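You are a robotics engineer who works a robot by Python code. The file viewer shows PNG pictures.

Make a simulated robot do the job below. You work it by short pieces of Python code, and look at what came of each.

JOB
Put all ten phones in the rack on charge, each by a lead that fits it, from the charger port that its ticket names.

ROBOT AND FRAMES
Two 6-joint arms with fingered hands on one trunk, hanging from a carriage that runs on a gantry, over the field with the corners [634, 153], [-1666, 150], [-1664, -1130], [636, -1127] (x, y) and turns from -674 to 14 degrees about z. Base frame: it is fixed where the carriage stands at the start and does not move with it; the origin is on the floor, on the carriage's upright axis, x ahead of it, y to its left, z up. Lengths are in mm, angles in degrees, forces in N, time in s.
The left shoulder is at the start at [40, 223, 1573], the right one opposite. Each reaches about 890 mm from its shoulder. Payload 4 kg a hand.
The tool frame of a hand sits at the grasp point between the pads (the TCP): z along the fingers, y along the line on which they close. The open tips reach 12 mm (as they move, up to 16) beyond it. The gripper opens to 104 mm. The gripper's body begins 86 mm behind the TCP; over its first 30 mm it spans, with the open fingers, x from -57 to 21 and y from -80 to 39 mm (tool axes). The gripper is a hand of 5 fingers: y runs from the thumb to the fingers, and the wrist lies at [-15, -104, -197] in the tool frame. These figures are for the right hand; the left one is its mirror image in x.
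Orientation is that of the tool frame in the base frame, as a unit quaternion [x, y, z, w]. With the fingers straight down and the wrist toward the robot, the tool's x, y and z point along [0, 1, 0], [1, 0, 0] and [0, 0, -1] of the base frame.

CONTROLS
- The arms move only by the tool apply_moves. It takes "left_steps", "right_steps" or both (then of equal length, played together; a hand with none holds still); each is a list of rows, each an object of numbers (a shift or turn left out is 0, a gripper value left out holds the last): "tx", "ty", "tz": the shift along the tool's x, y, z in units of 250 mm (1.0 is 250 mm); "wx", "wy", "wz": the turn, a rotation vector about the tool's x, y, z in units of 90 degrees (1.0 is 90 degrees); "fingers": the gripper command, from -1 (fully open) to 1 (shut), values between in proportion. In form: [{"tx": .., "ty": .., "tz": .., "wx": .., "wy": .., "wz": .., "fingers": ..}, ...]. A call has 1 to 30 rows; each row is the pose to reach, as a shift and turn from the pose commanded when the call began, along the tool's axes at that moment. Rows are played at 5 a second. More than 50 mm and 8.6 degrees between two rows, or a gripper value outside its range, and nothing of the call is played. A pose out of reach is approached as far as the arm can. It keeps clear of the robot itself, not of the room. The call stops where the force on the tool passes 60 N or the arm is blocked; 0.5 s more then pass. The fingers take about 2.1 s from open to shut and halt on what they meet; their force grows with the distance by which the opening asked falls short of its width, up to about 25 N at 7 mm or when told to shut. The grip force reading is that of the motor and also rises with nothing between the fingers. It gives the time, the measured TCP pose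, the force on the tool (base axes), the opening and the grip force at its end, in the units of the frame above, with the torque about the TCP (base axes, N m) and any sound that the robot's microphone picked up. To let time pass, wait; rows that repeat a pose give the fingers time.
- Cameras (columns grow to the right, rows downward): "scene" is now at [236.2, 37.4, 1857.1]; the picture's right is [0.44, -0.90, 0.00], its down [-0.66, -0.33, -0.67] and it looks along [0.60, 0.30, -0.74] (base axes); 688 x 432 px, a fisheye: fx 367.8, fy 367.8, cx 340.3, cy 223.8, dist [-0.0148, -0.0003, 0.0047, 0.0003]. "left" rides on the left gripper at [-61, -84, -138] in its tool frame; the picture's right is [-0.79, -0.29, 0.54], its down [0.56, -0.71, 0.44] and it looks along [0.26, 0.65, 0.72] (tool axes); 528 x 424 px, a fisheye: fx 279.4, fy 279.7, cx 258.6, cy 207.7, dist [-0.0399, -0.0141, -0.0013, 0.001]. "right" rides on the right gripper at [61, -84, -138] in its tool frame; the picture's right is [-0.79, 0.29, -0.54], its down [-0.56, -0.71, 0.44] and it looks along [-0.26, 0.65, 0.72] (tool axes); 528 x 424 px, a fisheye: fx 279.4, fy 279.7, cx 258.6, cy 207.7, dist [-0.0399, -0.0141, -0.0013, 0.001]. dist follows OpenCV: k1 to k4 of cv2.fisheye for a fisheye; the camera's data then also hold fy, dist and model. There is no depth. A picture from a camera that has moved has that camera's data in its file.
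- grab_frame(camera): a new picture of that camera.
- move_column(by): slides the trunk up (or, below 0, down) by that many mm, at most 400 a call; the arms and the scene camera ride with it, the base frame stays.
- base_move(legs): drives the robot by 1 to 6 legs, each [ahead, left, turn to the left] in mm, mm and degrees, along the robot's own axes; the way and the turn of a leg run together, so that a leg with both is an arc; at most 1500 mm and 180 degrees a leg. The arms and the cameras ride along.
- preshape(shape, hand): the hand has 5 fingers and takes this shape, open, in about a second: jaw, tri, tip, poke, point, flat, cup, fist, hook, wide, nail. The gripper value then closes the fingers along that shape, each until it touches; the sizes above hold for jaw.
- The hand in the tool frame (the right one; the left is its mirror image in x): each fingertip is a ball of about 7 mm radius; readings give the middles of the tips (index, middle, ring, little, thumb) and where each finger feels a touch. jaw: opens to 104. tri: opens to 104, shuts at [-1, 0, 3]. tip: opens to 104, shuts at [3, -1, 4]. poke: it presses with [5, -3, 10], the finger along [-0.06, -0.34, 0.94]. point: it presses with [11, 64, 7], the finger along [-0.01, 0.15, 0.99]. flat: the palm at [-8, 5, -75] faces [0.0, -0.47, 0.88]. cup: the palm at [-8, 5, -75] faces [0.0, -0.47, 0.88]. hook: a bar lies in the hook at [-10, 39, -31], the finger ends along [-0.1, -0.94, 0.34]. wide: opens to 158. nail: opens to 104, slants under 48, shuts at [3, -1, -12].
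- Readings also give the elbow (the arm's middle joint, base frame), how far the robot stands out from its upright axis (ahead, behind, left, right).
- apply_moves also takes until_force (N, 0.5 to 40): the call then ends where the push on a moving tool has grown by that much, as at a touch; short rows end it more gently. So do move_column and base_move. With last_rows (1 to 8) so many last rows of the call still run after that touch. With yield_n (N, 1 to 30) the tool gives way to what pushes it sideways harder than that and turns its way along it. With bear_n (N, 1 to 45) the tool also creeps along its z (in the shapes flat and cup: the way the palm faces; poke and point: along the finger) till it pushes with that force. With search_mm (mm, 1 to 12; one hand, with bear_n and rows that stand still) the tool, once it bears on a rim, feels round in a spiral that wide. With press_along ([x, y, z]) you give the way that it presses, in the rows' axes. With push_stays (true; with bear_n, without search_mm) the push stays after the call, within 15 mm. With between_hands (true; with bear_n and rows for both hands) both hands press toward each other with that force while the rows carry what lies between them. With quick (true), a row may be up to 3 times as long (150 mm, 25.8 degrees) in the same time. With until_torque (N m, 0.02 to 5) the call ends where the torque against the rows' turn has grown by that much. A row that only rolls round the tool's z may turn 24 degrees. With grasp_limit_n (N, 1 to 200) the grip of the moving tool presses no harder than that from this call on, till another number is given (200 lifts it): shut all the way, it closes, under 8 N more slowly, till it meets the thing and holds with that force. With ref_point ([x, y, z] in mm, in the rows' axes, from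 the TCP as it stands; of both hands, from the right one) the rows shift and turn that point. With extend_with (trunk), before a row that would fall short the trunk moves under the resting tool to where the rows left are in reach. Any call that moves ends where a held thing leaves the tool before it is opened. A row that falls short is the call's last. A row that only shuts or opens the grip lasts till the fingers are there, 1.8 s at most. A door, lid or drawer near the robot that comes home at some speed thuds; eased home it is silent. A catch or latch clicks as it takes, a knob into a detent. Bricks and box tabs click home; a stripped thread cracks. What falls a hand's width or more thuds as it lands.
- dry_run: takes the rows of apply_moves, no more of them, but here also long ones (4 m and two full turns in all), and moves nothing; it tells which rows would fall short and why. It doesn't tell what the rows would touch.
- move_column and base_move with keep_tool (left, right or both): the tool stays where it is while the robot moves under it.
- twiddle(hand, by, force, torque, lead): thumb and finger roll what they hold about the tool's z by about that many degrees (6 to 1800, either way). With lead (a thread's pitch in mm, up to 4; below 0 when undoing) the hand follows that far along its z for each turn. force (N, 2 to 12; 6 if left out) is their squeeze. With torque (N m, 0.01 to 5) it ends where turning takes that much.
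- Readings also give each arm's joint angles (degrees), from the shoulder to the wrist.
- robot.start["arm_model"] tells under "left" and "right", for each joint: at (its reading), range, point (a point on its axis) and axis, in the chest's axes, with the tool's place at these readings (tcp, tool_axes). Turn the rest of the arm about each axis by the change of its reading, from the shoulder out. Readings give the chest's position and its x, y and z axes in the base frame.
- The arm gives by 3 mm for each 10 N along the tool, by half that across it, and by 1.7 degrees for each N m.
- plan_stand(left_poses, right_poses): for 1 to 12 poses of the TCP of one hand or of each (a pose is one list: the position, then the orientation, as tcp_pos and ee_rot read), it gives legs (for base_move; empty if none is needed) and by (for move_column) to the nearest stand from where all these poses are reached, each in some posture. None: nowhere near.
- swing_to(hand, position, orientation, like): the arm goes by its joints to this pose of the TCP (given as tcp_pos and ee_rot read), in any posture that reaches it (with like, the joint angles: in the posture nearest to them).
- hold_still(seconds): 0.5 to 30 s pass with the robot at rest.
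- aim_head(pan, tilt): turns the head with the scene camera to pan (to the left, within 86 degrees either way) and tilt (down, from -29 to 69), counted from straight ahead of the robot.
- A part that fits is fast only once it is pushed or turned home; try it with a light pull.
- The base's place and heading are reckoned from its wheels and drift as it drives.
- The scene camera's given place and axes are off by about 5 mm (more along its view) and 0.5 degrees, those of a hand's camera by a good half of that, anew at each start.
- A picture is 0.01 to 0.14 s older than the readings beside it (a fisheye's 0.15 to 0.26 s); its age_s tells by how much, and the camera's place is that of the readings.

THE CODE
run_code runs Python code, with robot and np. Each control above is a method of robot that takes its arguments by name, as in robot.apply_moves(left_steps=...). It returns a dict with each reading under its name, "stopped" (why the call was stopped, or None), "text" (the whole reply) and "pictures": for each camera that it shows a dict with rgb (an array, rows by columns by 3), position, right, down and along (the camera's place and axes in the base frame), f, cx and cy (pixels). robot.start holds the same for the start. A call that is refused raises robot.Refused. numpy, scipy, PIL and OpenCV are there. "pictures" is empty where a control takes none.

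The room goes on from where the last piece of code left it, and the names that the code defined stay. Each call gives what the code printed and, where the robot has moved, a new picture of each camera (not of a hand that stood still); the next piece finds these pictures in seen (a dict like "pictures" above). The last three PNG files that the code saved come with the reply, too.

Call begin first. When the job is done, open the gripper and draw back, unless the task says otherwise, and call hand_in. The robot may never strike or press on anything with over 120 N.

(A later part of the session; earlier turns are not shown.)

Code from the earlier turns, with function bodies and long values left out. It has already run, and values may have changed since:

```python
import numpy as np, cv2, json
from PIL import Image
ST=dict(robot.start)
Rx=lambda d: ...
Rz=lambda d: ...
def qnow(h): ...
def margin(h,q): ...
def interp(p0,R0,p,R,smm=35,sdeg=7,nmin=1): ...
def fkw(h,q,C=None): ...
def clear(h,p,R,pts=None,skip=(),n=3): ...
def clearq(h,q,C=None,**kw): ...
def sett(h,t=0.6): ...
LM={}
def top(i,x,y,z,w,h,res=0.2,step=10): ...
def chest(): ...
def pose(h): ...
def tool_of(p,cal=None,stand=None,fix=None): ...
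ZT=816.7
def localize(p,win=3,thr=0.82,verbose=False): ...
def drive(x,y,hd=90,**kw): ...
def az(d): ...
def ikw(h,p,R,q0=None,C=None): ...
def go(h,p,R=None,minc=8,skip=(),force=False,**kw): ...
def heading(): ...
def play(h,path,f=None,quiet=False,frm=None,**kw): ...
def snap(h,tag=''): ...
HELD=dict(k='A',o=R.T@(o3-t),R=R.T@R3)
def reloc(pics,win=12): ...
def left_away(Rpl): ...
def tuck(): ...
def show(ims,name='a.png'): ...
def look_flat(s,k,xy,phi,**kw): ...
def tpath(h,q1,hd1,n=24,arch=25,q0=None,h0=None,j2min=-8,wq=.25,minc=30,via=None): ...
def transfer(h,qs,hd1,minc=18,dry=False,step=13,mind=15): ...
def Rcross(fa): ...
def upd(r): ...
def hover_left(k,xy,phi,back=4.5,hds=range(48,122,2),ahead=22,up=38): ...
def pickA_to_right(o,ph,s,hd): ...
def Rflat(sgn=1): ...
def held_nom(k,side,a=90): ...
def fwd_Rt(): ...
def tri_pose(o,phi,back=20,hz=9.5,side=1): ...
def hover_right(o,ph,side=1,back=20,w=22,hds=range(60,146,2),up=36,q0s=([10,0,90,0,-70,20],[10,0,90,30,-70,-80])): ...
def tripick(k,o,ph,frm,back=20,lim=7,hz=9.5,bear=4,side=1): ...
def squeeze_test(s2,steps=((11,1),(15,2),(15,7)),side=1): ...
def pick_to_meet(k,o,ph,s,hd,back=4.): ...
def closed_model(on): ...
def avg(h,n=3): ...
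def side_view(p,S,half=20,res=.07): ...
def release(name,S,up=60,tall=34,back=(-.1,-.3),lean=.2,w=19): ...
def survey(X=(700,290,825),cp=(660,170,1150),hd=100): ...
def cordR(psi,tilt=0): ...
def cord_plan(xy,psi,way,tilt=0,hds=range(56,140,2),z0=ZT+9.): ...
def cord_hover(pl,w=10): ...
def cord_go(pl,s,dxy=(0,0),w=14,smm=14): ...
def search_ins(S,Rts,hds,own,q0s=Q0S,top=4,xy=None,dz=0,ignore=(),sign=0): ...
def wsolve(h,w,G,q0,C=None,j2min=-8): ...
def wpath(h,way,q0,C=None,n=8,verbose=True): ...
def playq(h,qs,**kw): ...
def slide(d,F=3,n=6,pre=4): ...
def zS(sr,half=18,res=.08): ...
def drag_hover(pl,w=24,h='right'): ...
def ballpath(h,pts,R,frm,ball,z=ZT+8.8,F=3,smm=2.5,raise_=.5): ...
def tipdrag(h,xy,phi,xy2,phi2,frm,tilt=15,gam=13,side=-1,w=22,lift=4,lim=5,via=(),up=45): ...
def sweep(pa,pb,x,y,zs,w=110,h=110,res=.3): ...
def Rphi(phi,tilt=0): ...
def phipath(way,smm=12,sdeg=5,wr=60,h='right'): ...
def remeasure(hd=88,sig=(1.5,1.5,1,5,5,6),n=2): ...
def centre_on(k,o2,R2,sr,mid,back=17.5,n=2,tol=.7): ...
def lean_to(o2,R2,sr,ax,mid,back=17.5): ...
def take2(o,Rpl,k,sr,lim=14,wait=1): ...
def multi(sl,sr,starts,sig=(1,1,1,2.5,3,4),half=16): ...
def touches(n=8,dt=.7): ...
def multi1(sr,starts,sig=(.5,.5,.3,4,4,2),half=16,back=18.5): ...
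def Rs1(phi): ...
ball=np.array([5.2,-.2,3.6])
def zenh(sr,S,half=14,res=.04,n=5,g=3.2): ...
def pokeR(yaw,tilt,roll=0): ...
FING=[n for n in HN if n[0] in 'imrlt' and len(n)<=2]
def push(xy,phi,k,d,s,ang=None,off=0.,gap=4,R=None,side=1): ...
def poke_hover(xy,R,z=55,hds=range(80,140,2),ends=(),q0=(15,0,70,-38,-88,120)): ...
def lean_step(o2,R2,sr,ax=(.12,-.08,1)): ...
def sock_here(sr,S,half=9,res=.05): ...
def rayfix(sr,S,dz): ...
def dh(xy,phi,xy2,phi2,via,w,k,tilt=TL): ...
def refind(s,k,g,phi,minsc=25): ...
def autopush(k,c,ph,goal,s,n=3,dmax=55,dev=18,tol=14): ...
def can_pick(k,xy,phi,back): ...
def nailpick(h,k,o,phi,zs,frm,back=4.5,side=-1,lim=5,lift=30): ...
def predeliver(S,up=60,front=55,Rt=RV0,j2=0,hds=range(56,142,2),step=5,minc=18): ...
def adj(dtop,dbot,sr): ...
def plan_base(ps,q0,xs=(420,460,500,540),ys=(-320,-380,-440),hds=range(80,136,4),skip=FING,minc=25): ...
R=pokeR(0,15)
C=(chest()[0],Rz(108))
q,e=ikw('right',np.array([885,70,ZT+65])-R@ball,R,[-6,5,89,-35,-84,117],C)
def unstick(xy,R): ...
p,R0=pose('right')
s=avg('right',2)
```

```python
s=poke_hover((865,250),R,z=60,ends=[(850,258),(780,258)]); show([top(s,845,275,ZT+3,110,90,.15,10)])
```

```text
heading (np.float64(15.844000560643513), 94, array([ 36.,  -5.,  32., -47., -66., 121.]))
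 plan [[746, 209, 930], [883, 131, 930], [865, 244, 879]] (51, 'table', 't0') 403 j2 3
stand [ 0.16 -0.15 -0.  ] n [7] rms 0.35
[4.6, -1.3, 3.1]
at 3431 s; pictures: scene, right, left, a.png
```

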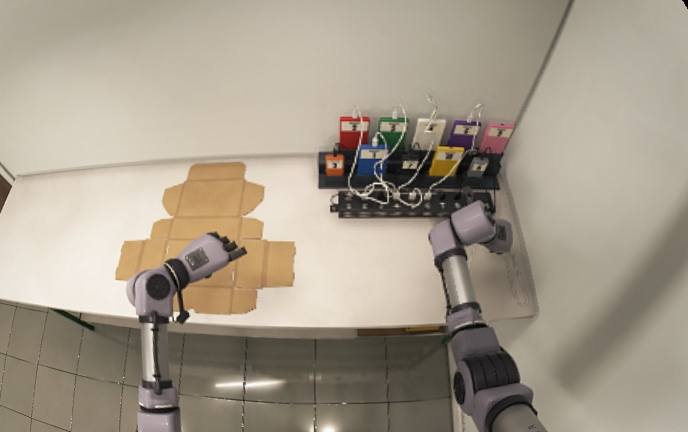

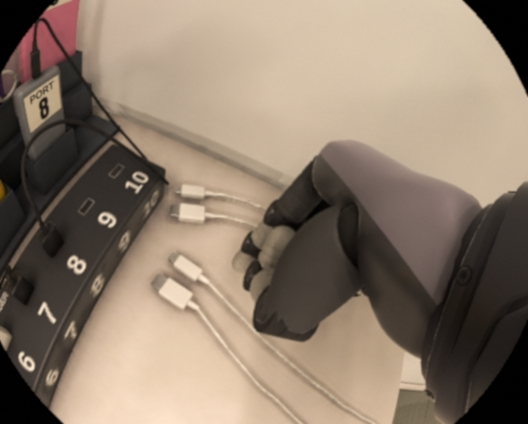

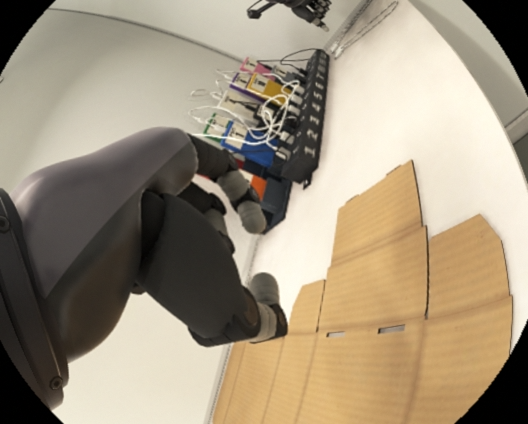

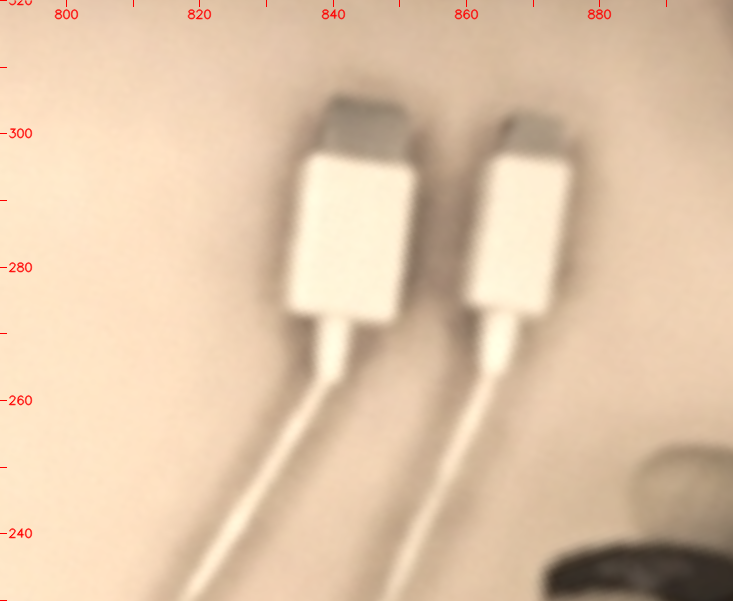

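```python
p,R0=pose('right'); go('right',p+[-50,-70,25],R0); drive(538,-320,heading())
s=poke_hover((868,292),R,z=55,ends=[(858,308),(790,285)]); cA,phA=refind(s,'A',(843,284),80); cC,phC=refind(s,'C',(868,285),79)
a=cA+az(phA)[:2]*20.25-az(phA+90)[:2]*6; b=cC+az(phC)[:2]*18+az(phC+90)[:2]*4.15; m=(a+b)/2+[0,3.5]; print(a,b,m)
s=ballpath('right',[m,m+[-3,-4],m+[-14,-12],m+[-36,-19],m+[-55,-22]],R,tool_of(s),ball,z=ZT+7.8)
p,R0=pose('right'); play('right',[(p+[z*.5,-z*.25,z],R0) for z in(5,16,32,60)]); sett('right',.5); s=snap('right'); localize(s,3); show([top(s,815,280,ZT+6,150,110,.18,10)])
```

```text
drive None [ 536.12 -321.14 1381.6 ] 94.2
 heading (np.float64(16.39028942274992), 98, array([ 23.,  -5.,  52., -46., -74., 117.]))
 plan [[880, 253, 905], [841, 275, 905], [868, 286, 874]] (36, 'chg', 'i0') 362 j2 -3
stand [ 0.83 -0.43  0.02] n [8] rms 0.22
[4.6, -1.3, 3.1]
 found A [841.74 283.61] 81.1 70.9
 found C [866.95 284.2 ] 78.5 45.8
[850.81 302.68] [866.48 302.67] [858.65 306.17]
 down [ 1.04  0.55 -1.59] [[0.9, 1.9, 9.5], None, None, None, None]
 ball [858.12 306.76 823.85]
right: p=[805.05 279.11 828.11] F=[-0.4, 0.0, 0.8] w=0.0 gf=0.0 q=[ 23.5  -3.4  53.  -43.9 -73.8 116.2] stop=None None
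at 3454 s; pictures: scene, right, left, a.png
```

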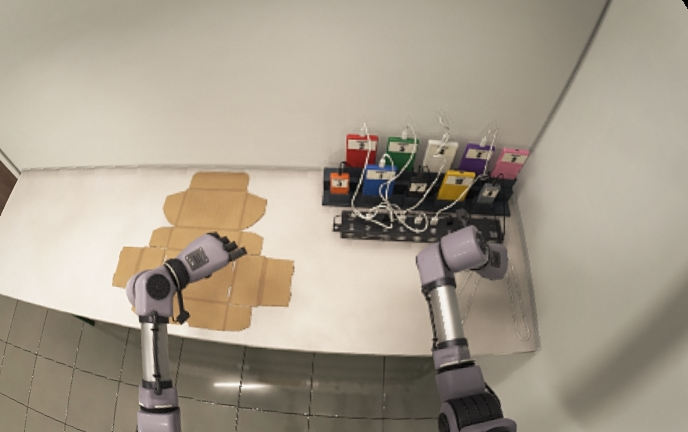

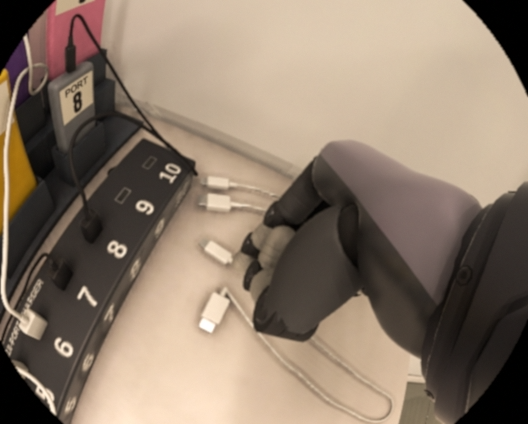

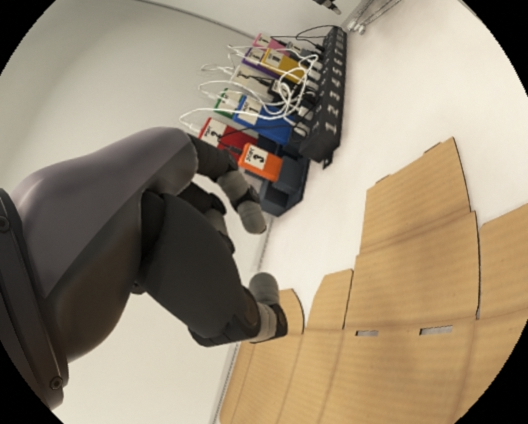

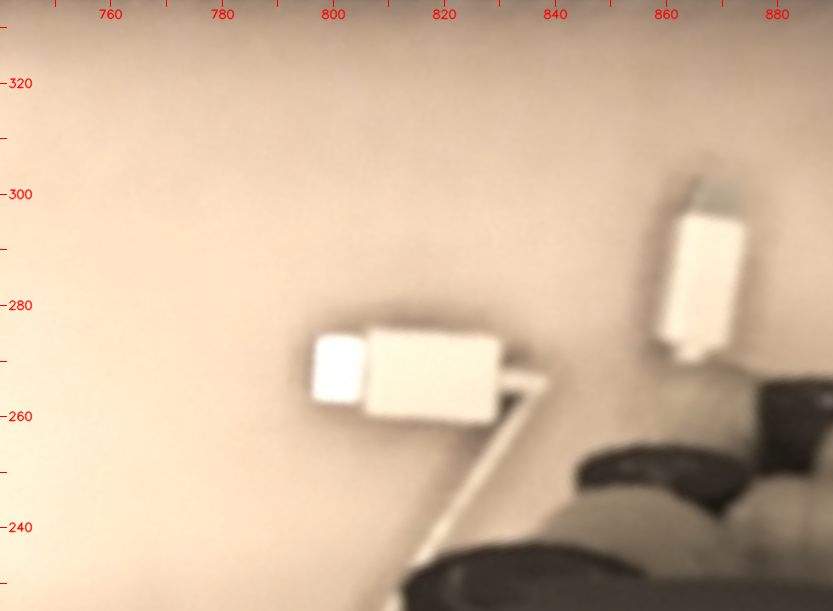

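```python
go('right',np.array([802,250,ZT+45])-R@ball,R); sett('right',.5); s=snap('right'); localize(s,3)
s=ballpath('right',[(802,249.5),(802.5,258),(804,268),(808,278),(814,286)],R,tool_of(s),ball,z=ZT+7.8)
p,R0=pose('right'); play('right',[(p+[-2,-1,6],R0),(p+[0,-2,18],R0),(p+[25,-10,40],R0),(p+[50,-18,60],R0)]); sett('right',.5); s=snap('right'); localize(s,3); show([top(s,825,280,ZT+6,130,100,.17,10)])
```

```text
down [ 1.35  1.   -0.32] [[0.9, 2.7, 9.3], None, None, None, None]
 ball [802.72 250.28 824.23]
right: p=[814.96 280.4  827.41] F=[0.3, -0.5, 0.3] w=0.0 gf=0.0 q=[ 23.8  -2.5  52.2 -43.7 -73.1 116.2] stop=None None
at 3465 s; pictures: scene, right, a.png
```

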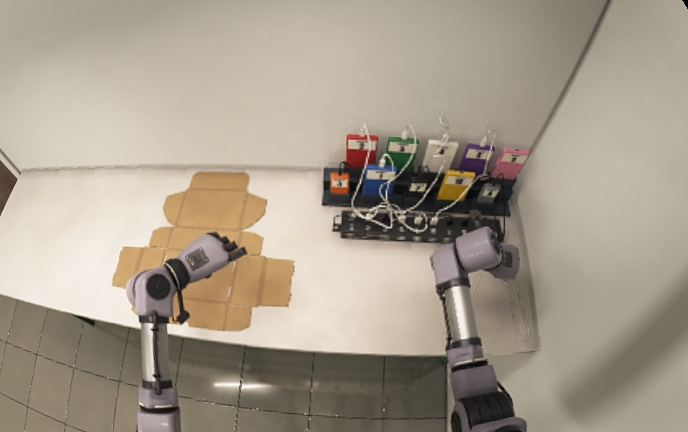

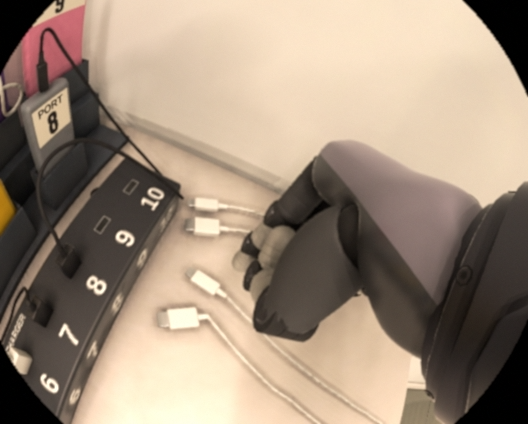

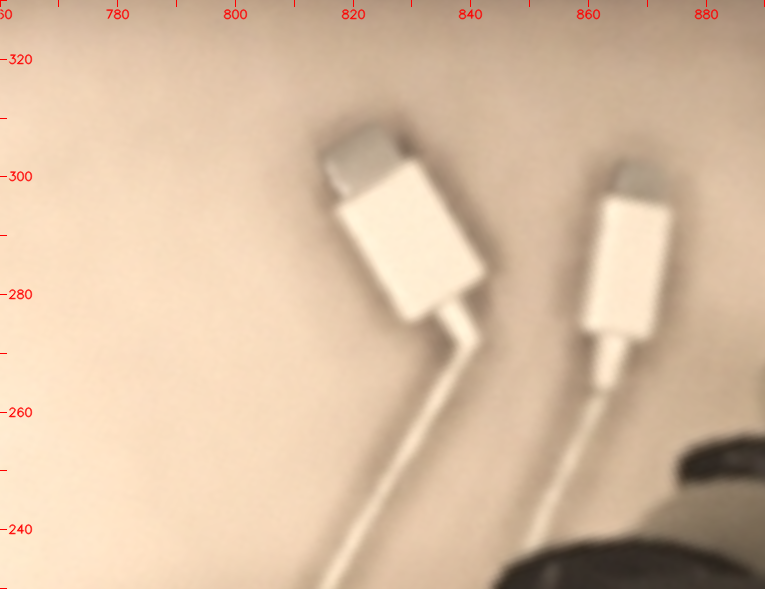

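```python
s=ballpath('right',[(851.3,286),(843,286),(832,287),(800,284)],R,tool_of(s),ball,z=ZT+7.8)
p,R0=pose('right'); play('right',[(p+[z*.6,-z*.25,z],R0) for z in(5,16,32,60)]); sett('right',.5); s=snap('right'); localize(s,3); show([top(s,805,280,ZT+6,150,110,.18,10)])
```

```text
down [ 0.3  -0.64 -0.14] [[1.3, 2.6, 10.8], None, None, None, None]
 ball [849.77 285.7  824.31]
right: p=[801.45 278.9  826.81] F=[-0.4, 0.0, 0.1] w=0.0 gf=0.1 q=[ 23.5  -3.7  52.9 -44.2 -73.7 116. ] stop=None None
at 3476 s; pictures: scene, right, a.png
```

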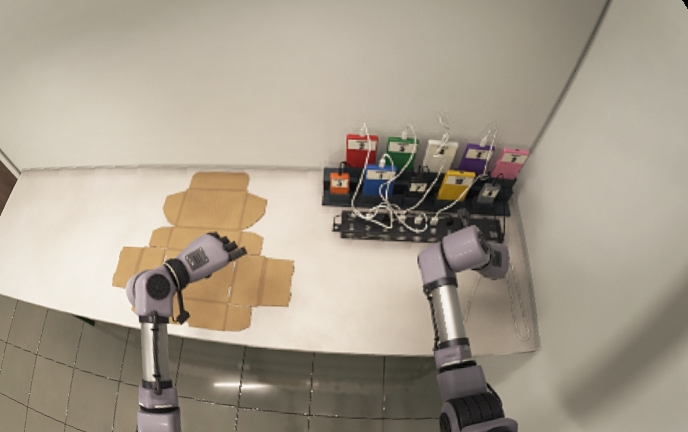

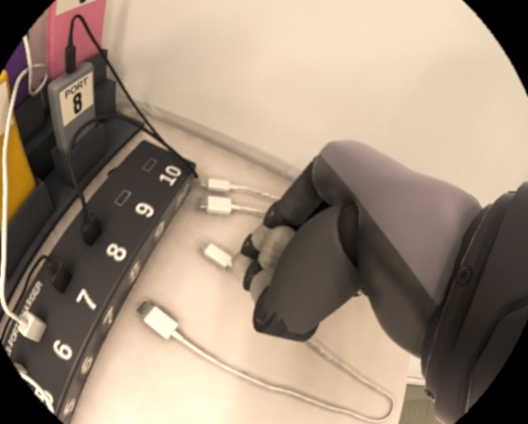

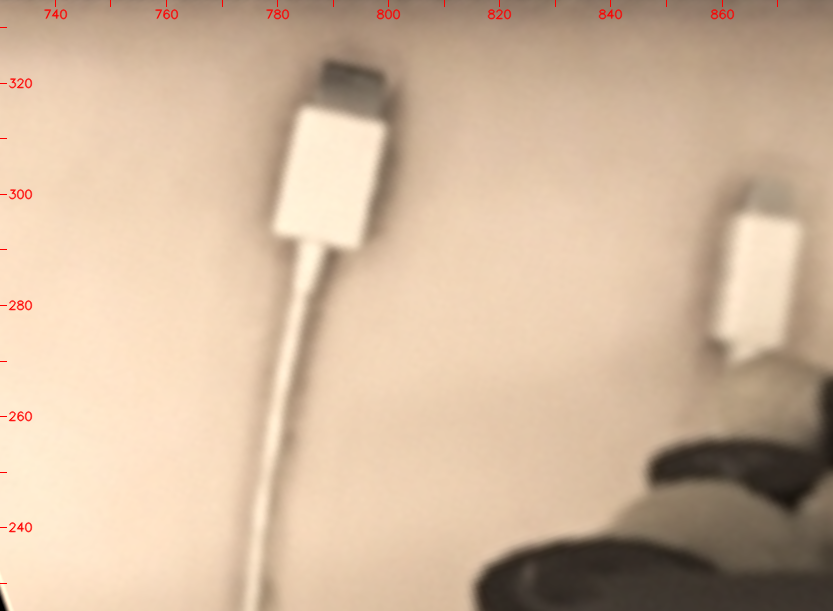

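```python
c,ph=refind(s,'A',(789.5,303),75); s,c,ph=autopush('A',c,ph,(590,200),s,n=5)
```

```text
found A [789.27 303.  ] 76.7 86.4
 heading (np.float64(31.621205343102787), 110, array([ 18.,  -1.,  61., -41., -82., 122.]))
 plan [[895, 241, 899], [771, 303, 899], [833, 283, 879]] (36, 'chg', 'i0') 377 j2 0
stand [-1.01 -0.07 -0.01] n [7] rms 0.26
[5.2, -1.0, 2.4]
 down [-0.52  0.57  0.29] [[1.6, 1.5, 9.7], None, None, None, None]
 ball [807.54 297.31 823.74]
right: p=[747.86 287.66 827.71] F=[-0.8, 0.4, -0.5] w=0.0 gf=0.2 q=[ 17.6   1.8  62.  -38.3 -82.1 120.7] stop=None None
 found A [729.75 301.27] 97.7 73.3
 down [-1.07  1.4  -1.16] [[1.6, 1.4, 10.3], None, None, None, None]
 ball [748.17 303.18 823.9 ]
right: p=[693.79 270.68 828.94] F=[-0.5, -1.0, 0.6] w=0.0 gf=0.0 q=[ 17.5  -4.4  62.  -44.1 -83.6 123.2] stop=None None
 found A [672.71 280.22] 116.2 59.2
 heading (np.float64(43.999856577015606), 118, array([  8.,  -7.,  73., -45., -91., 128.]))
 plan [[763, 253, 898], [680, 279, 898], [715, 273, 879]] (50, 'chg', 'i0') 376 j2 -2
stand [-2.14 -0.64  0.06] n [7] rms 0.31
[5.8, -2.3, 1.7]
 down [ 0.14  1.28 -1.17] [[0.7, 1.6, 10.1], None, None, None, None]
 ball [690.82 287.4  823.55]
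right: p=[646.3  239.66 827.06] F=[0.6, -0.6, 1.4] w=0.0 gf=0.1 q=[ 10.2  -3.8  71.9 -42.7 -90.6 127. ] stop=None [[0.5, 1.3, 9.1], None, None, None, None]
 found A [626.84 244.76] 133.8 59.6
 heading (np.float64(63.879567391615524), 126, array([  2.,  -7.,  82., -45., -96., 132.]))
 plan [[711, 225, 898], [634, 244, 898], [666, 242, 879]] (51, 'table', 't0') 383 j2 -1
stand [-1.8  -0.62 -0.03] n [7] rms 0.34
[5.4, 0.0, 2.7]
 down [-0.81  1.43  2.26] [[0.3, 3.2, 11.0], None, None, None, None]
 ball [641.5  257.1  824.27]
right: p=[604.17 205.04 826.68] F=[-0.2, 0.2, 0.5] w=0.0 gf=0.1 q=[  3.4  -4.   80.5 -41.6 -96.3 131.9] stop=None None
 found A [593.7  199.08] 158.9 50.2
at 3538 s; pictures: scene, right, left, a.png
```

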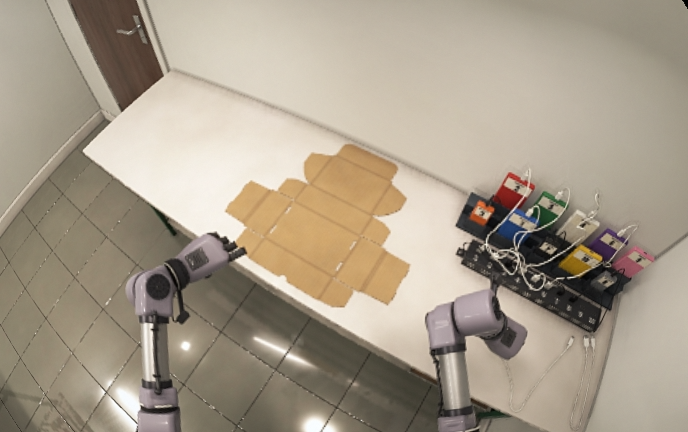

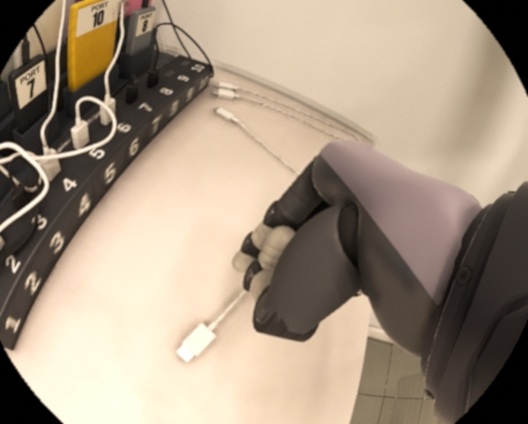

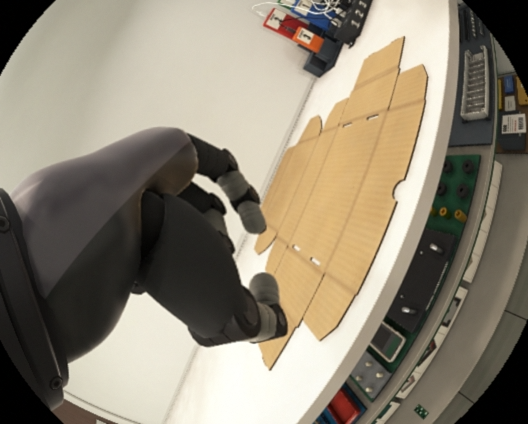

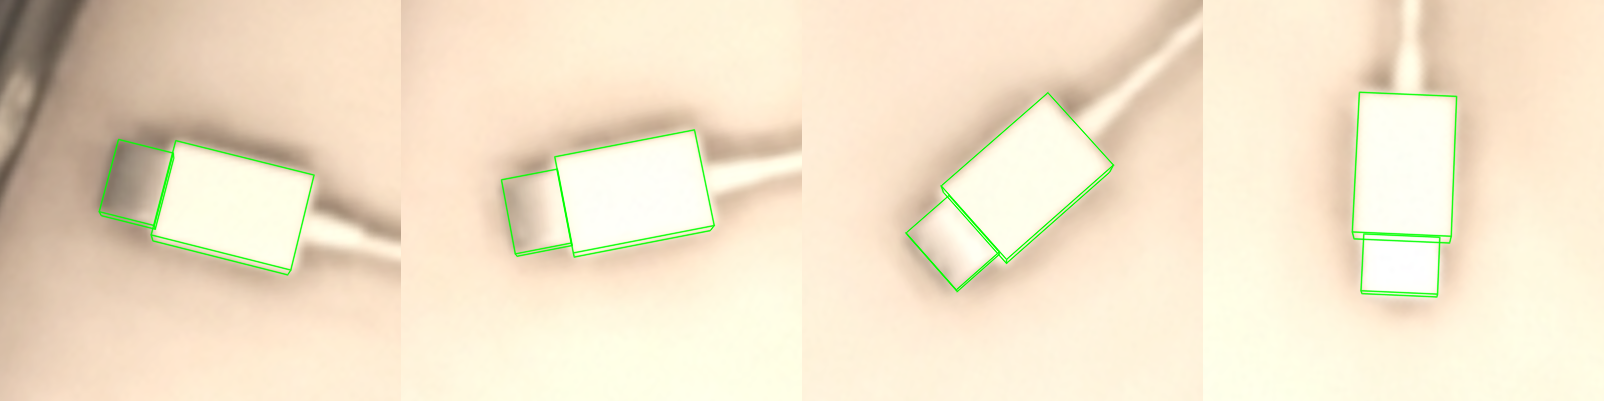

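```python
cA,phA=c,ph
s=poke_hover((895,275),R,z=62,ends=[(885,280),(800,295)]); c,ph=refind(s,'C',(867,284),75)
s,c,ph=autopush('C',c,ph,(660,250),s,n=5,tol=20)
```

```text
heading (np.float64(19.411747808035333), 94, array([ 29.,  -7.,  43., -48., -70., 118.]))
 plan [[626, 232, 896], [774, 185, 896], [749, 287, 892], [907, 205, 892], [895, 269, 881]] (41, 'side', 'i2') 385 j2 -2
stand [-0.11  0.23 -0.04] n [7] rms 0.21
[5.4, 0.0, 2.7]
 found C [866.97 284.38] 79.4 63.7
 down [ 1.07  1.13 -0.6 ] [[1.0, 3.5, 9.4], None, None, None, None]
 ball [883.04 280.27 824.3 ]
right: p=[824.07 269.28 826.98] F=[0.0, 0.6, -0.5] w=0.0 gf=0.2 q=[ 24.1  -4.8  51.7 -45.5 -71.7 114.3] stop=None None
 found C [814.56 269.52] 82.2 32.2
 heading (np.float64(34.61178699611358), 108, array([ 12.,  -1.,  69., -41., -83., 119.]))
 plan [[927, 212, 899], [789, 290, 899], [859, 251, 879]] (20, 'side', 'i2') 368 j2 -2
stand [-0.39  0.34 -0.  ] n [7] rms 0.18
[5.4, 0.0, 2.7]
 down [ 0.92  1.83 -0.56] [[0.8, 2.8, 10.0], None, None, None, None]
 ball [830.92 265.81 824.05]
right: p=[773.57 254.28 826.87] F=[0.1, -0.5, 0.3] w=0.0 gf=0.1 q=[ 12.1   1.5  69.6 -38.3 -82.5 118. ] stop=None None
 found C [762.01 263.66] 98.2 39.0
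 down [ 0.17  0.59 -0.48] [[1.7, 3.1, 10.6], None, None, None, None]
 ball [777.9  264.22 824.27]
right: p=[718.99 251.99 827.56] F=[-0.1, -0.7, 0.0] w=0.0 gf=0.1 q=[ 14.   -4.7  66.5 -44.9 -83.  120.8] stop=None None
 found C [724.43 259.63] 110.0 26.5
 heading (np.float64(41.335384206598334), 112, array([ 14.,  -7.,  66., -47., -86., 125.]))
 plan [[781, 237, 899], [740, 254, 899], [767, 250, 879]] (51, 'table', 't0') 379 j2 -2
stand [-1.32 -1.14 -0.03] n [7] rms 0.39
[5.4, 0.0, 2.7]
 down [-0.86 -2.03  0.71] [[1.0, 3.2, 10.1], None, None, None, None]
 ball [740.71 263.02 824.28]
right: p=[681.23 247.74 827.94] F=[-0.6, -0.6, -0.3] w=0.0 gf=0.1 q=[ 13.3  -4.9  67.9 -44.2 -86.4 123.2] stop=None None
 found C [678.  249.3] 130.1 31.5
at 3612 s; pictures: scene, right, left, a.png
```

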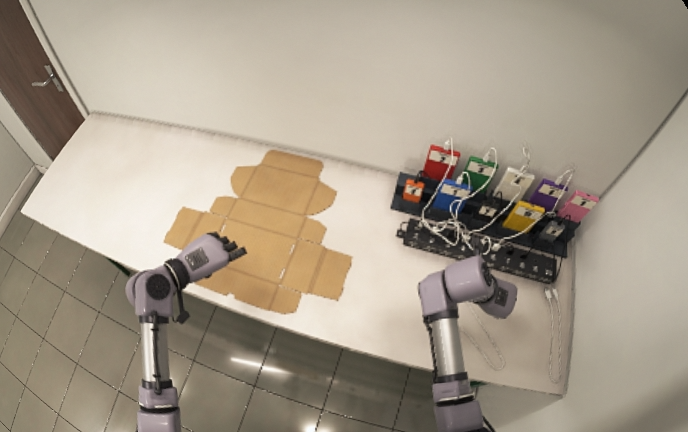

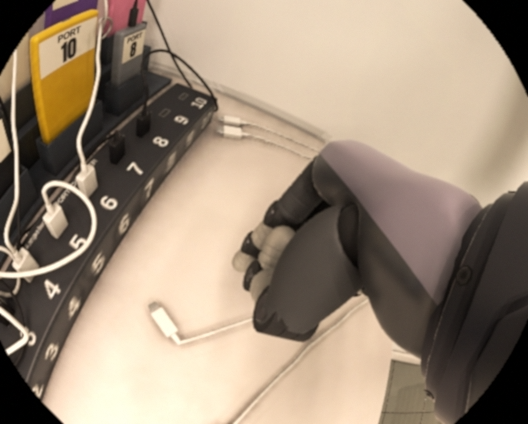

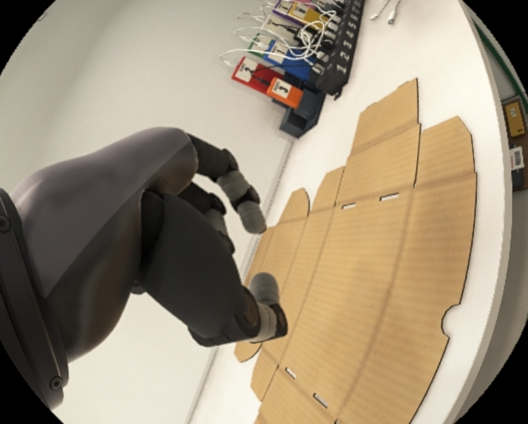

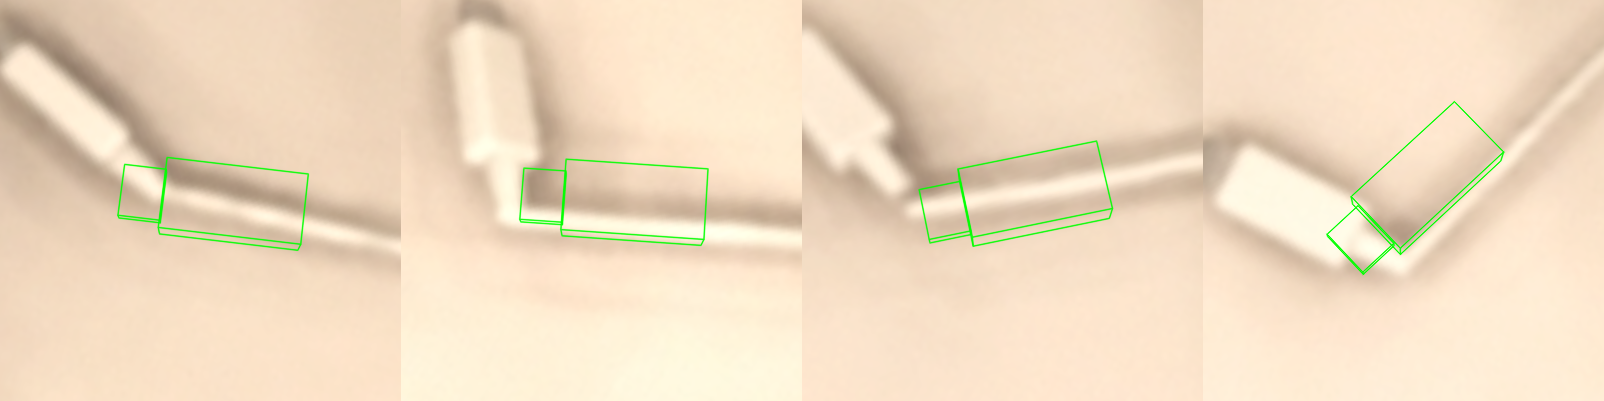

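```python
refind.__defaults__=(45,)
show([top(s,685,265,ZT+5,110,100,.16,10)])
```

```text
at 3612 s; pictures: a.png
```

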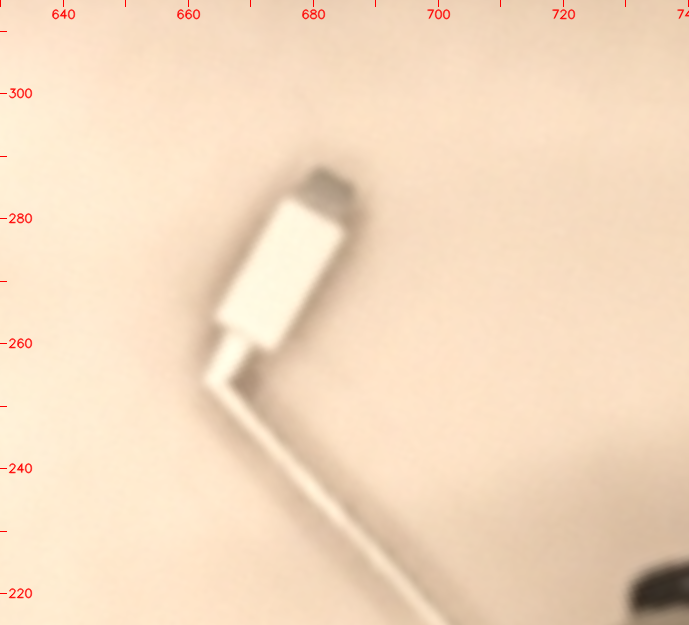

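```python
s=ballpath('right',[(697,269),(689,274),(680,279),(669,282),(658,279),(652,273)],R,tool_of(s),ball,z=ZT+7.8,smm=3)
p,R0=pose('right'); play('right',[(p+[z*.6,-z*.1,z],R0) for z in(5,16,32,60)]); sett('right',.5); s=snap('right'); localize(s,3); Image.fromarray(top(s,640,245,ZT+5,140,120,.22,10)).save('b.png')
p,R0=pose('right'); go('right',p+[0,-30,50],R0); upd(robot.preshape(shape='tri',hand='right')); tuck()
s=hover_left('A',cA,phA)
o,ph,R2=look_flat(s,'A',cA,phA,sig=(3,0,3,0,6,0),minsc=25)
```

```text
down [-1.23 -0.02 -0.14] [[0.7, 3.0, 11.0], None, None, None, None]
 ball [695.99 269.37 824.58]
right: p=[650.73 267.32 826.87] F=[0.7, 0.5, 0.7] w=0.0 gf=0.0 q=[ 18.4  -6.9  60.2 -46.1 -85.1 126.4] stop=None None
short right 3.1 0.2
 heading (np.float64(7.077239514877172), 48, array([-10.,   2., 103., -20., -63.,  38.])) [(18, 'table', 'm'), (81, 'chg', 'i2'), (114, 'A3', 'i2')] [(20, 'table', 'i0'), (80, 'chg', 'i2'), (106, 'A2', 'i2')]
 plan [[115, 81, 936], [290, 206, 936], [255, 133, 932], [439, 203, 932], [394, 183, 910], [587, 199, 910], [563, 211, 894]] (47, 'side', 'wrist') 326 j2 2
stand [ 2.65 -1.77  0.05] n [8] rms 0.72
 flat A [580.86 197.55 821.2 ] 161.7 [5.5  0.19 2.84] [86.5 86.5 83.7 74.8]
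at 3644 s; pictures: scene, right, left, b.png, a.png
```

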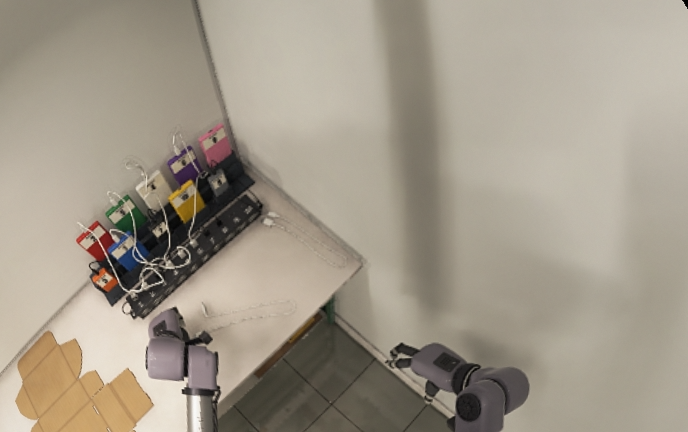

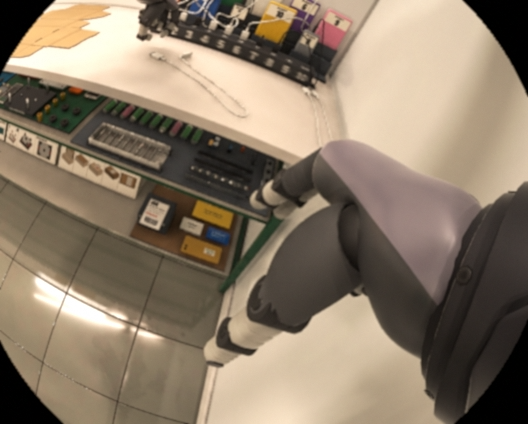

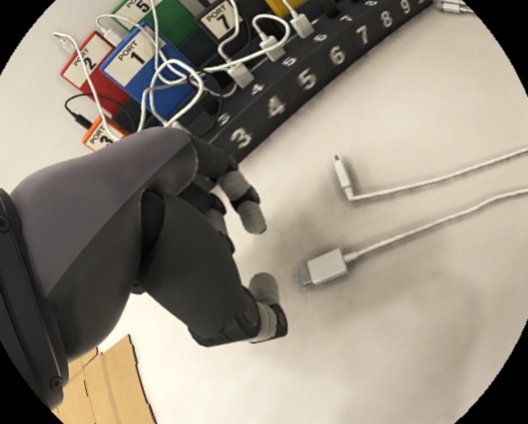

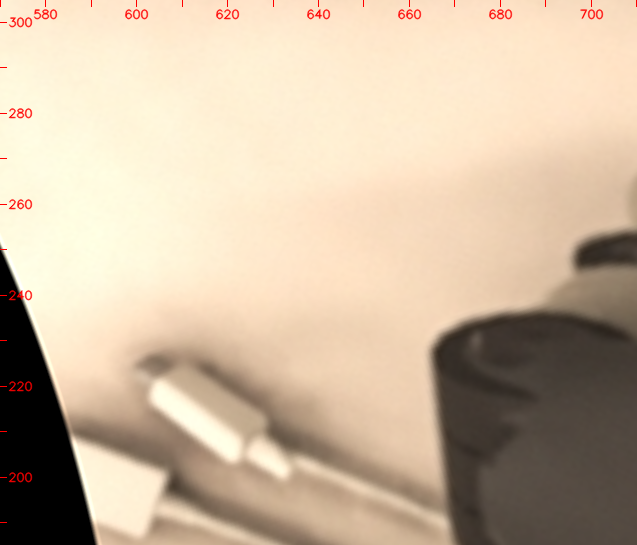

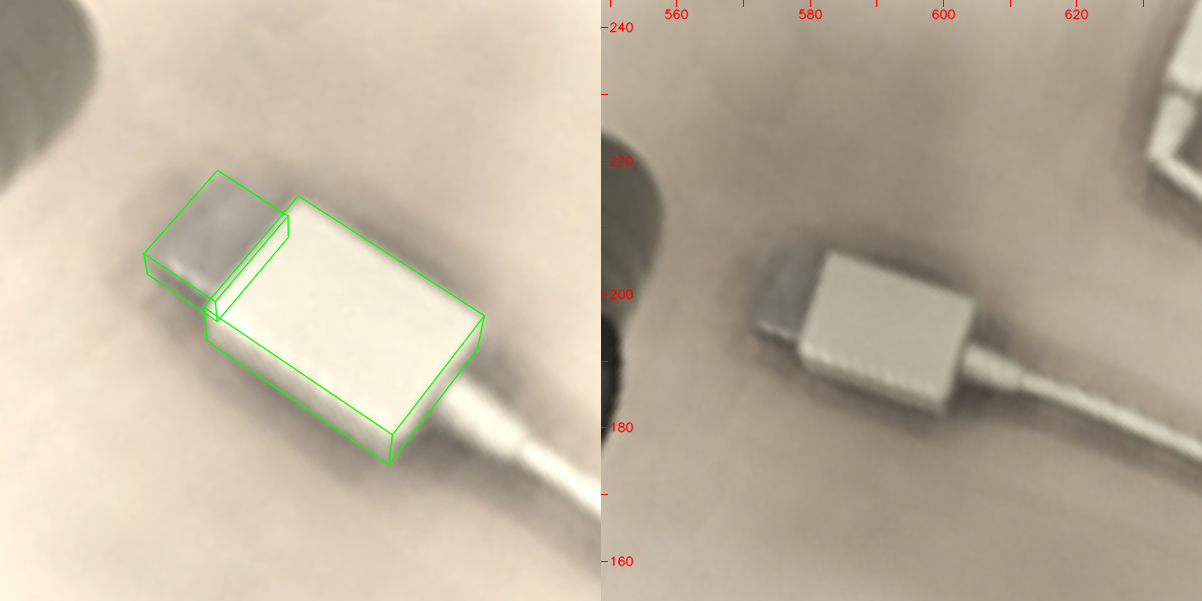

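```python
R2=pickA_to_right(o,ph,s,84); touches(4,.5)
```

```text
down [0.3  1.03 0.5 ] True None
 plug-mid [-0.1  -1.25] h 7.5 109.8
 plug-mid [0.11 0.49] h 8.1 107.9
 shut 11.5 5.2 ([[-7.7, 9.1, -12.3], [-0.1, -16.0, -12.7]], [[-5.0, 6.7, -9.6], [-2.7, -10.5, -11.7]]) []
 lift 11.0 5.0 ([[-7.5, 10.7, -12.0], [-1.1, -15.5, -13.6]], [[-4.8, 6.5, -10.7], [-2.1, -8.9, -13.2]])
short left 3.3 0.1
 plan [[646, 192, 921], [536, 203, 921], [660, 191, 976], [550, 205, 976], [671, 189, 1008], [561, 205, 1008], [621, 199, 1018]] (42, 'side', 'wrist') 155 j2 -7
left: p=[ 622.72  200.14 1016.69] F=[-0.5, -0.4, -0.6] w=11.1 gf=4.5 q=[   4.9   -6.7   78.4  127.2  -60.2 -148.9] stop=None ([[-7.0, 9.5, -11.3], [0.0, -15.9, -13.5]], [[-4.9, 5.5, -10.7], [-1.3, -9.6, -12.9]])
stand [-0.03 -0.43  0.07] n [5, 7] rms 0.45
 inleft [ 0.7  -0.1  -1.84 -1.84 -4.39  0.97] [63.6 63.6 63.6 49.3]
 square [   5.   -8.   78.  130.  -59. -147.   -7.   -7.   93.  125.  -27.  -28.] [2.75 3.2  8.17]
 approach [ -7.  -7.  93. 125. -27. -28.] 0.0 (73, 'table', 'wrist') 44 1
 fix [-0.54 -0.37  0.2   0.02  0.05 -0.02] [-0.01  1.02  0.63  0.11 -0.1   0.12]
 off [-0.57 -0.27  0.85] None ([[-6.6, 10.4, -11.6], [1.5, -15.6, -14.2]], [[-5.4, 6.2, -11.6], [-0.6, -10.0, -13.2]])
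 fit2 [-0.18 -0.78  1.   -0.57 -3.91 -1.98] [108.7 102.   99.8  96.2]
[-0.73 -0.7   0.98]
 closed 2.0 8.3 ([[5.8, 8.0, 3.5], [-10.3, 6.5, 4.2], [0.3, -11.0, 3.3]], [[5.3, 2.3, 4.0], [-9.7, 1.8, 4.8], [0.7, -6.0, 2.7]])
 held 0.4 19.7 ([[5.7, 6.6, 4.3], [-10.3, 6.5, 4.2], [-0.5, -9.9, 2.8]], [[6.0, 3.0, 3.6], [-10.5, 1.3, 4.2], [-1.5, -6.4, 2.5]])
 fit2 [ 1.06  1.33 -1.46 -2.75  0.65  0.23] [85.6 83.  82.  78.4]
 HELD [ 1.74 -2.31 19.48] [ 0.25 -0.05  0.97] [-0.97 -0.    0.25] tip [ 3.97 -2.74 28.19]
 contacts [[5.9, 2.7, 3.9], [-10.1, 1.2, 4.2], [-0.9, -5.8, 2.9]] tips [[5.7, 6.6, 4.3], [-10.3, 6.5, 4.2], [-0.5, -9.9, 2.8]] gf 20.1
at 3694 s; pictures: scene, right, left, b.png, a.png
```

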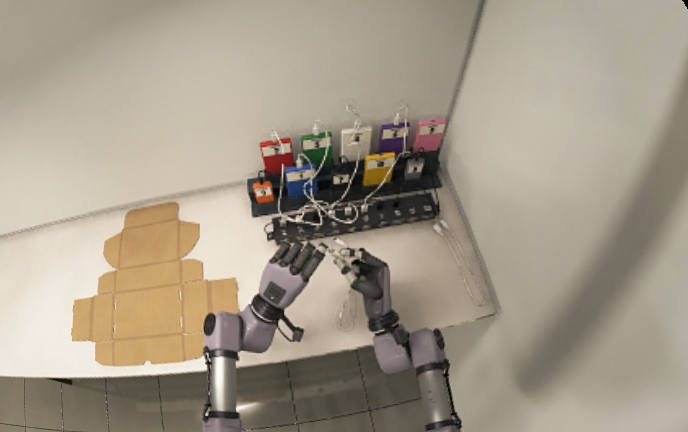

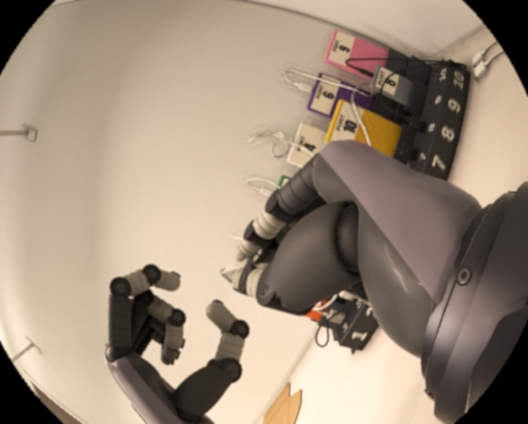

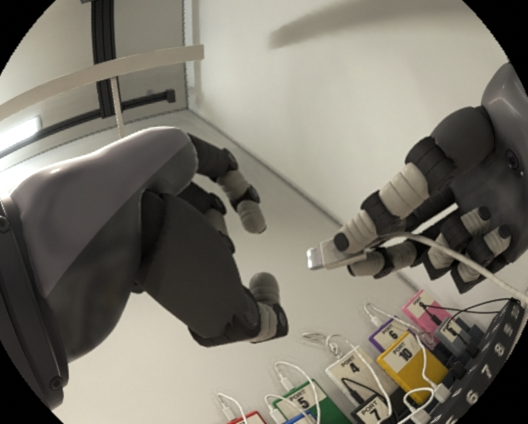

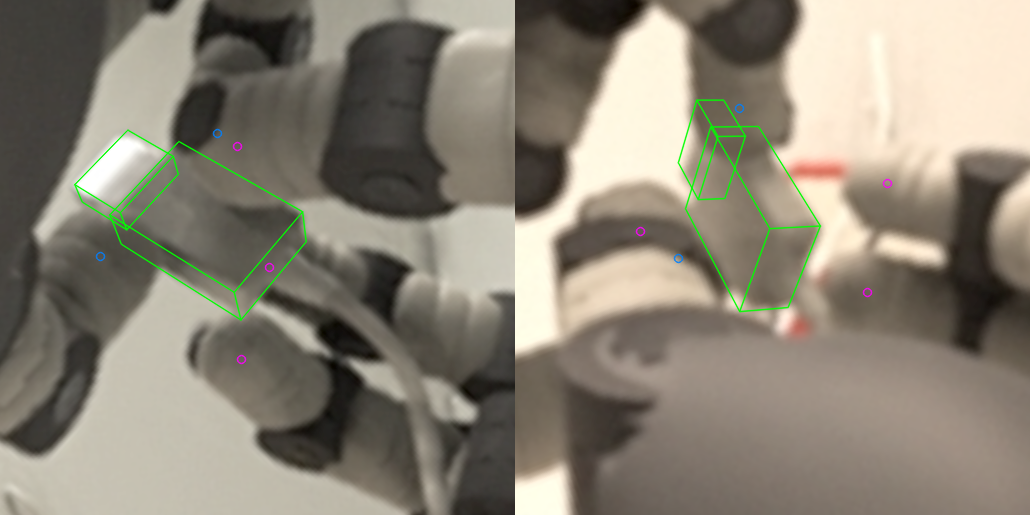

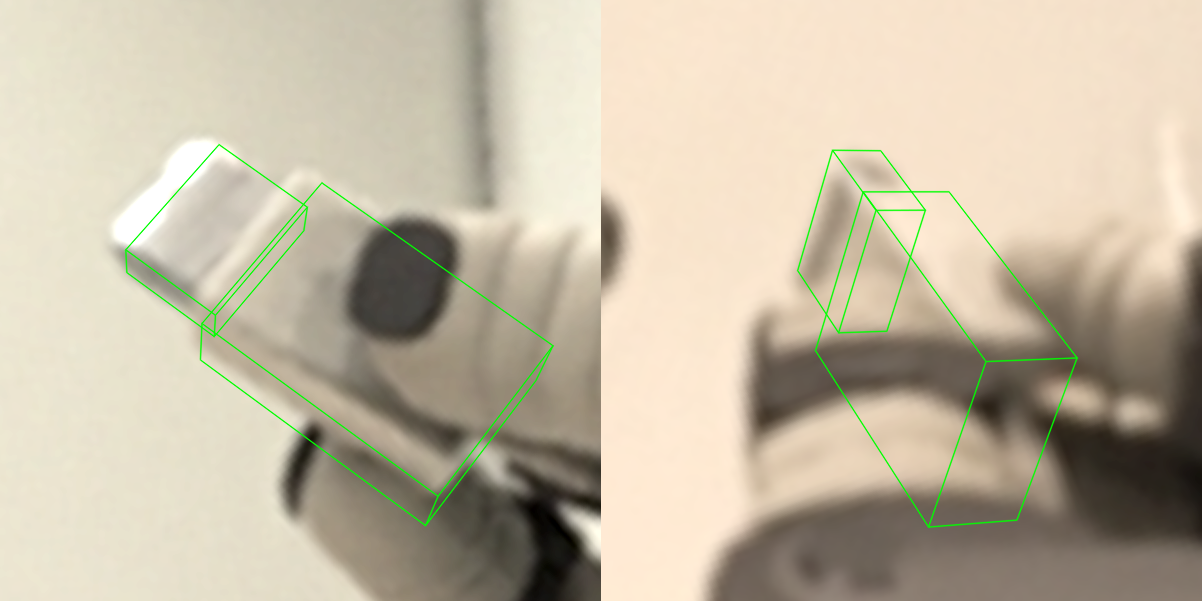

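```python
sl=avg('left',3); sr=avg('right',3); localize(sl,4); localize(sr,4)
res=multi(sl,sr,[(np.array([.8,.5,2]),1,0,4),(np.array([.5,1,1.8]),2,0,5),(np.array([1.2,0,2.2]),1,-1,5)],sig=(.7,.7,.7,2,3,2),half=18)
```

```text
79.4 [ 2.1  -2.34 20.68] [ 0.24 -0.08  0.97] [-0.97 -0.02  0.24]
73.8 [ 2.13 -2.23 21.47] [ 0.25 -0.04  0.97] [-0.97 -0.02  0.25]
79.3 [ 1.97 -2.56 20.56] [ 0.24 -0.1   0.97] [-0.97 -0.03  0.24]
at 3694 s; pictures: a.png
```

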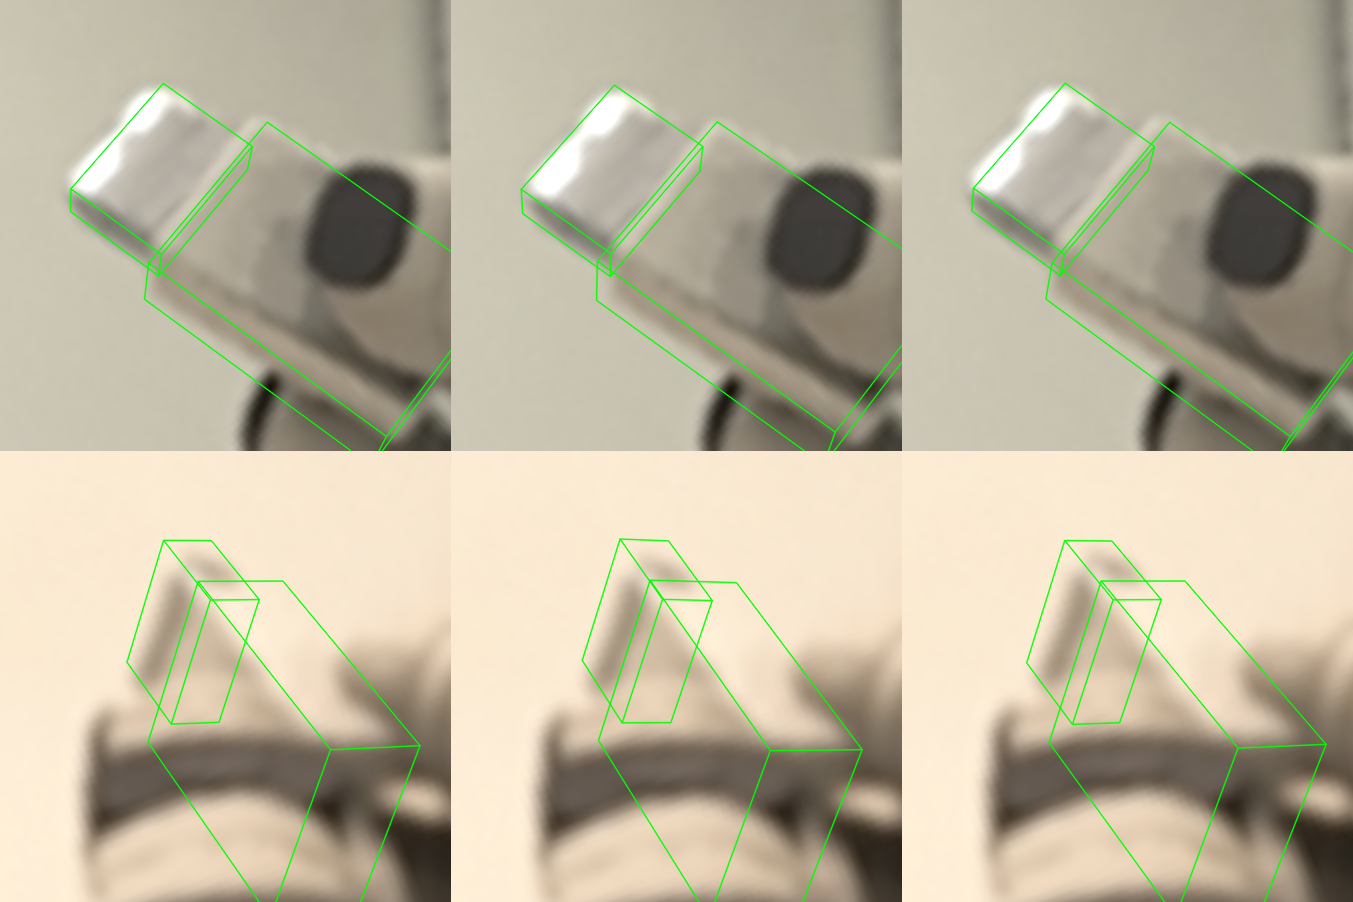

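```python
HELD.update(o=np.array([2.1,-2.1,21.3]),R=res[1][1]@Rx(1)@Rz(2.5)); print(HELD['R'].T); left_away(R2); S=LM['p9'][0].copy(); sr,Rn=predeliver(S,step=4)
```

```text
[[-0.97 -0.07  0.25]
 [ 0.06 -1.   -0.04]
 [ 0.25 -0.02  0.97]]
 heading (np.float64(3.9999999999999996), 90, array([ 28.,   0.,  80.,  -9., -69.,  -8.])) [(21, 'ph10', 'i2'), (31, 'ph8', 'm'), (35, 'A8', 'm'), (38, 'B8', 'l')]
 plan [[700, 219, 1006], [670, 227, 1006], [813, 282, 988], [779, 296, 988], [851, 319, 980]] (39, 'table', 'wrist') 194 j2 -5
stand [ 0.16 -0.62 -0.02] n [10] rms 0.36
right: p=[852.02 317.99 982.22] F=[-0.3, -0.6, -0.5] w=0.4 gf=19.9 q=[ 28.9   0.2  80.   -9.6 -69.   -8.6] stop=None ([[5.7, 6.6, 4.3], [-10.3, 6.5, 4.2], [-0.5, -9.9, 2.8]], [[5.8, 4.0, 3.2], [-10.2, 2.3, 4.2], [-0.6, -5.8, 3.5]])
at 3707 s; pictures: scene, right, left
```

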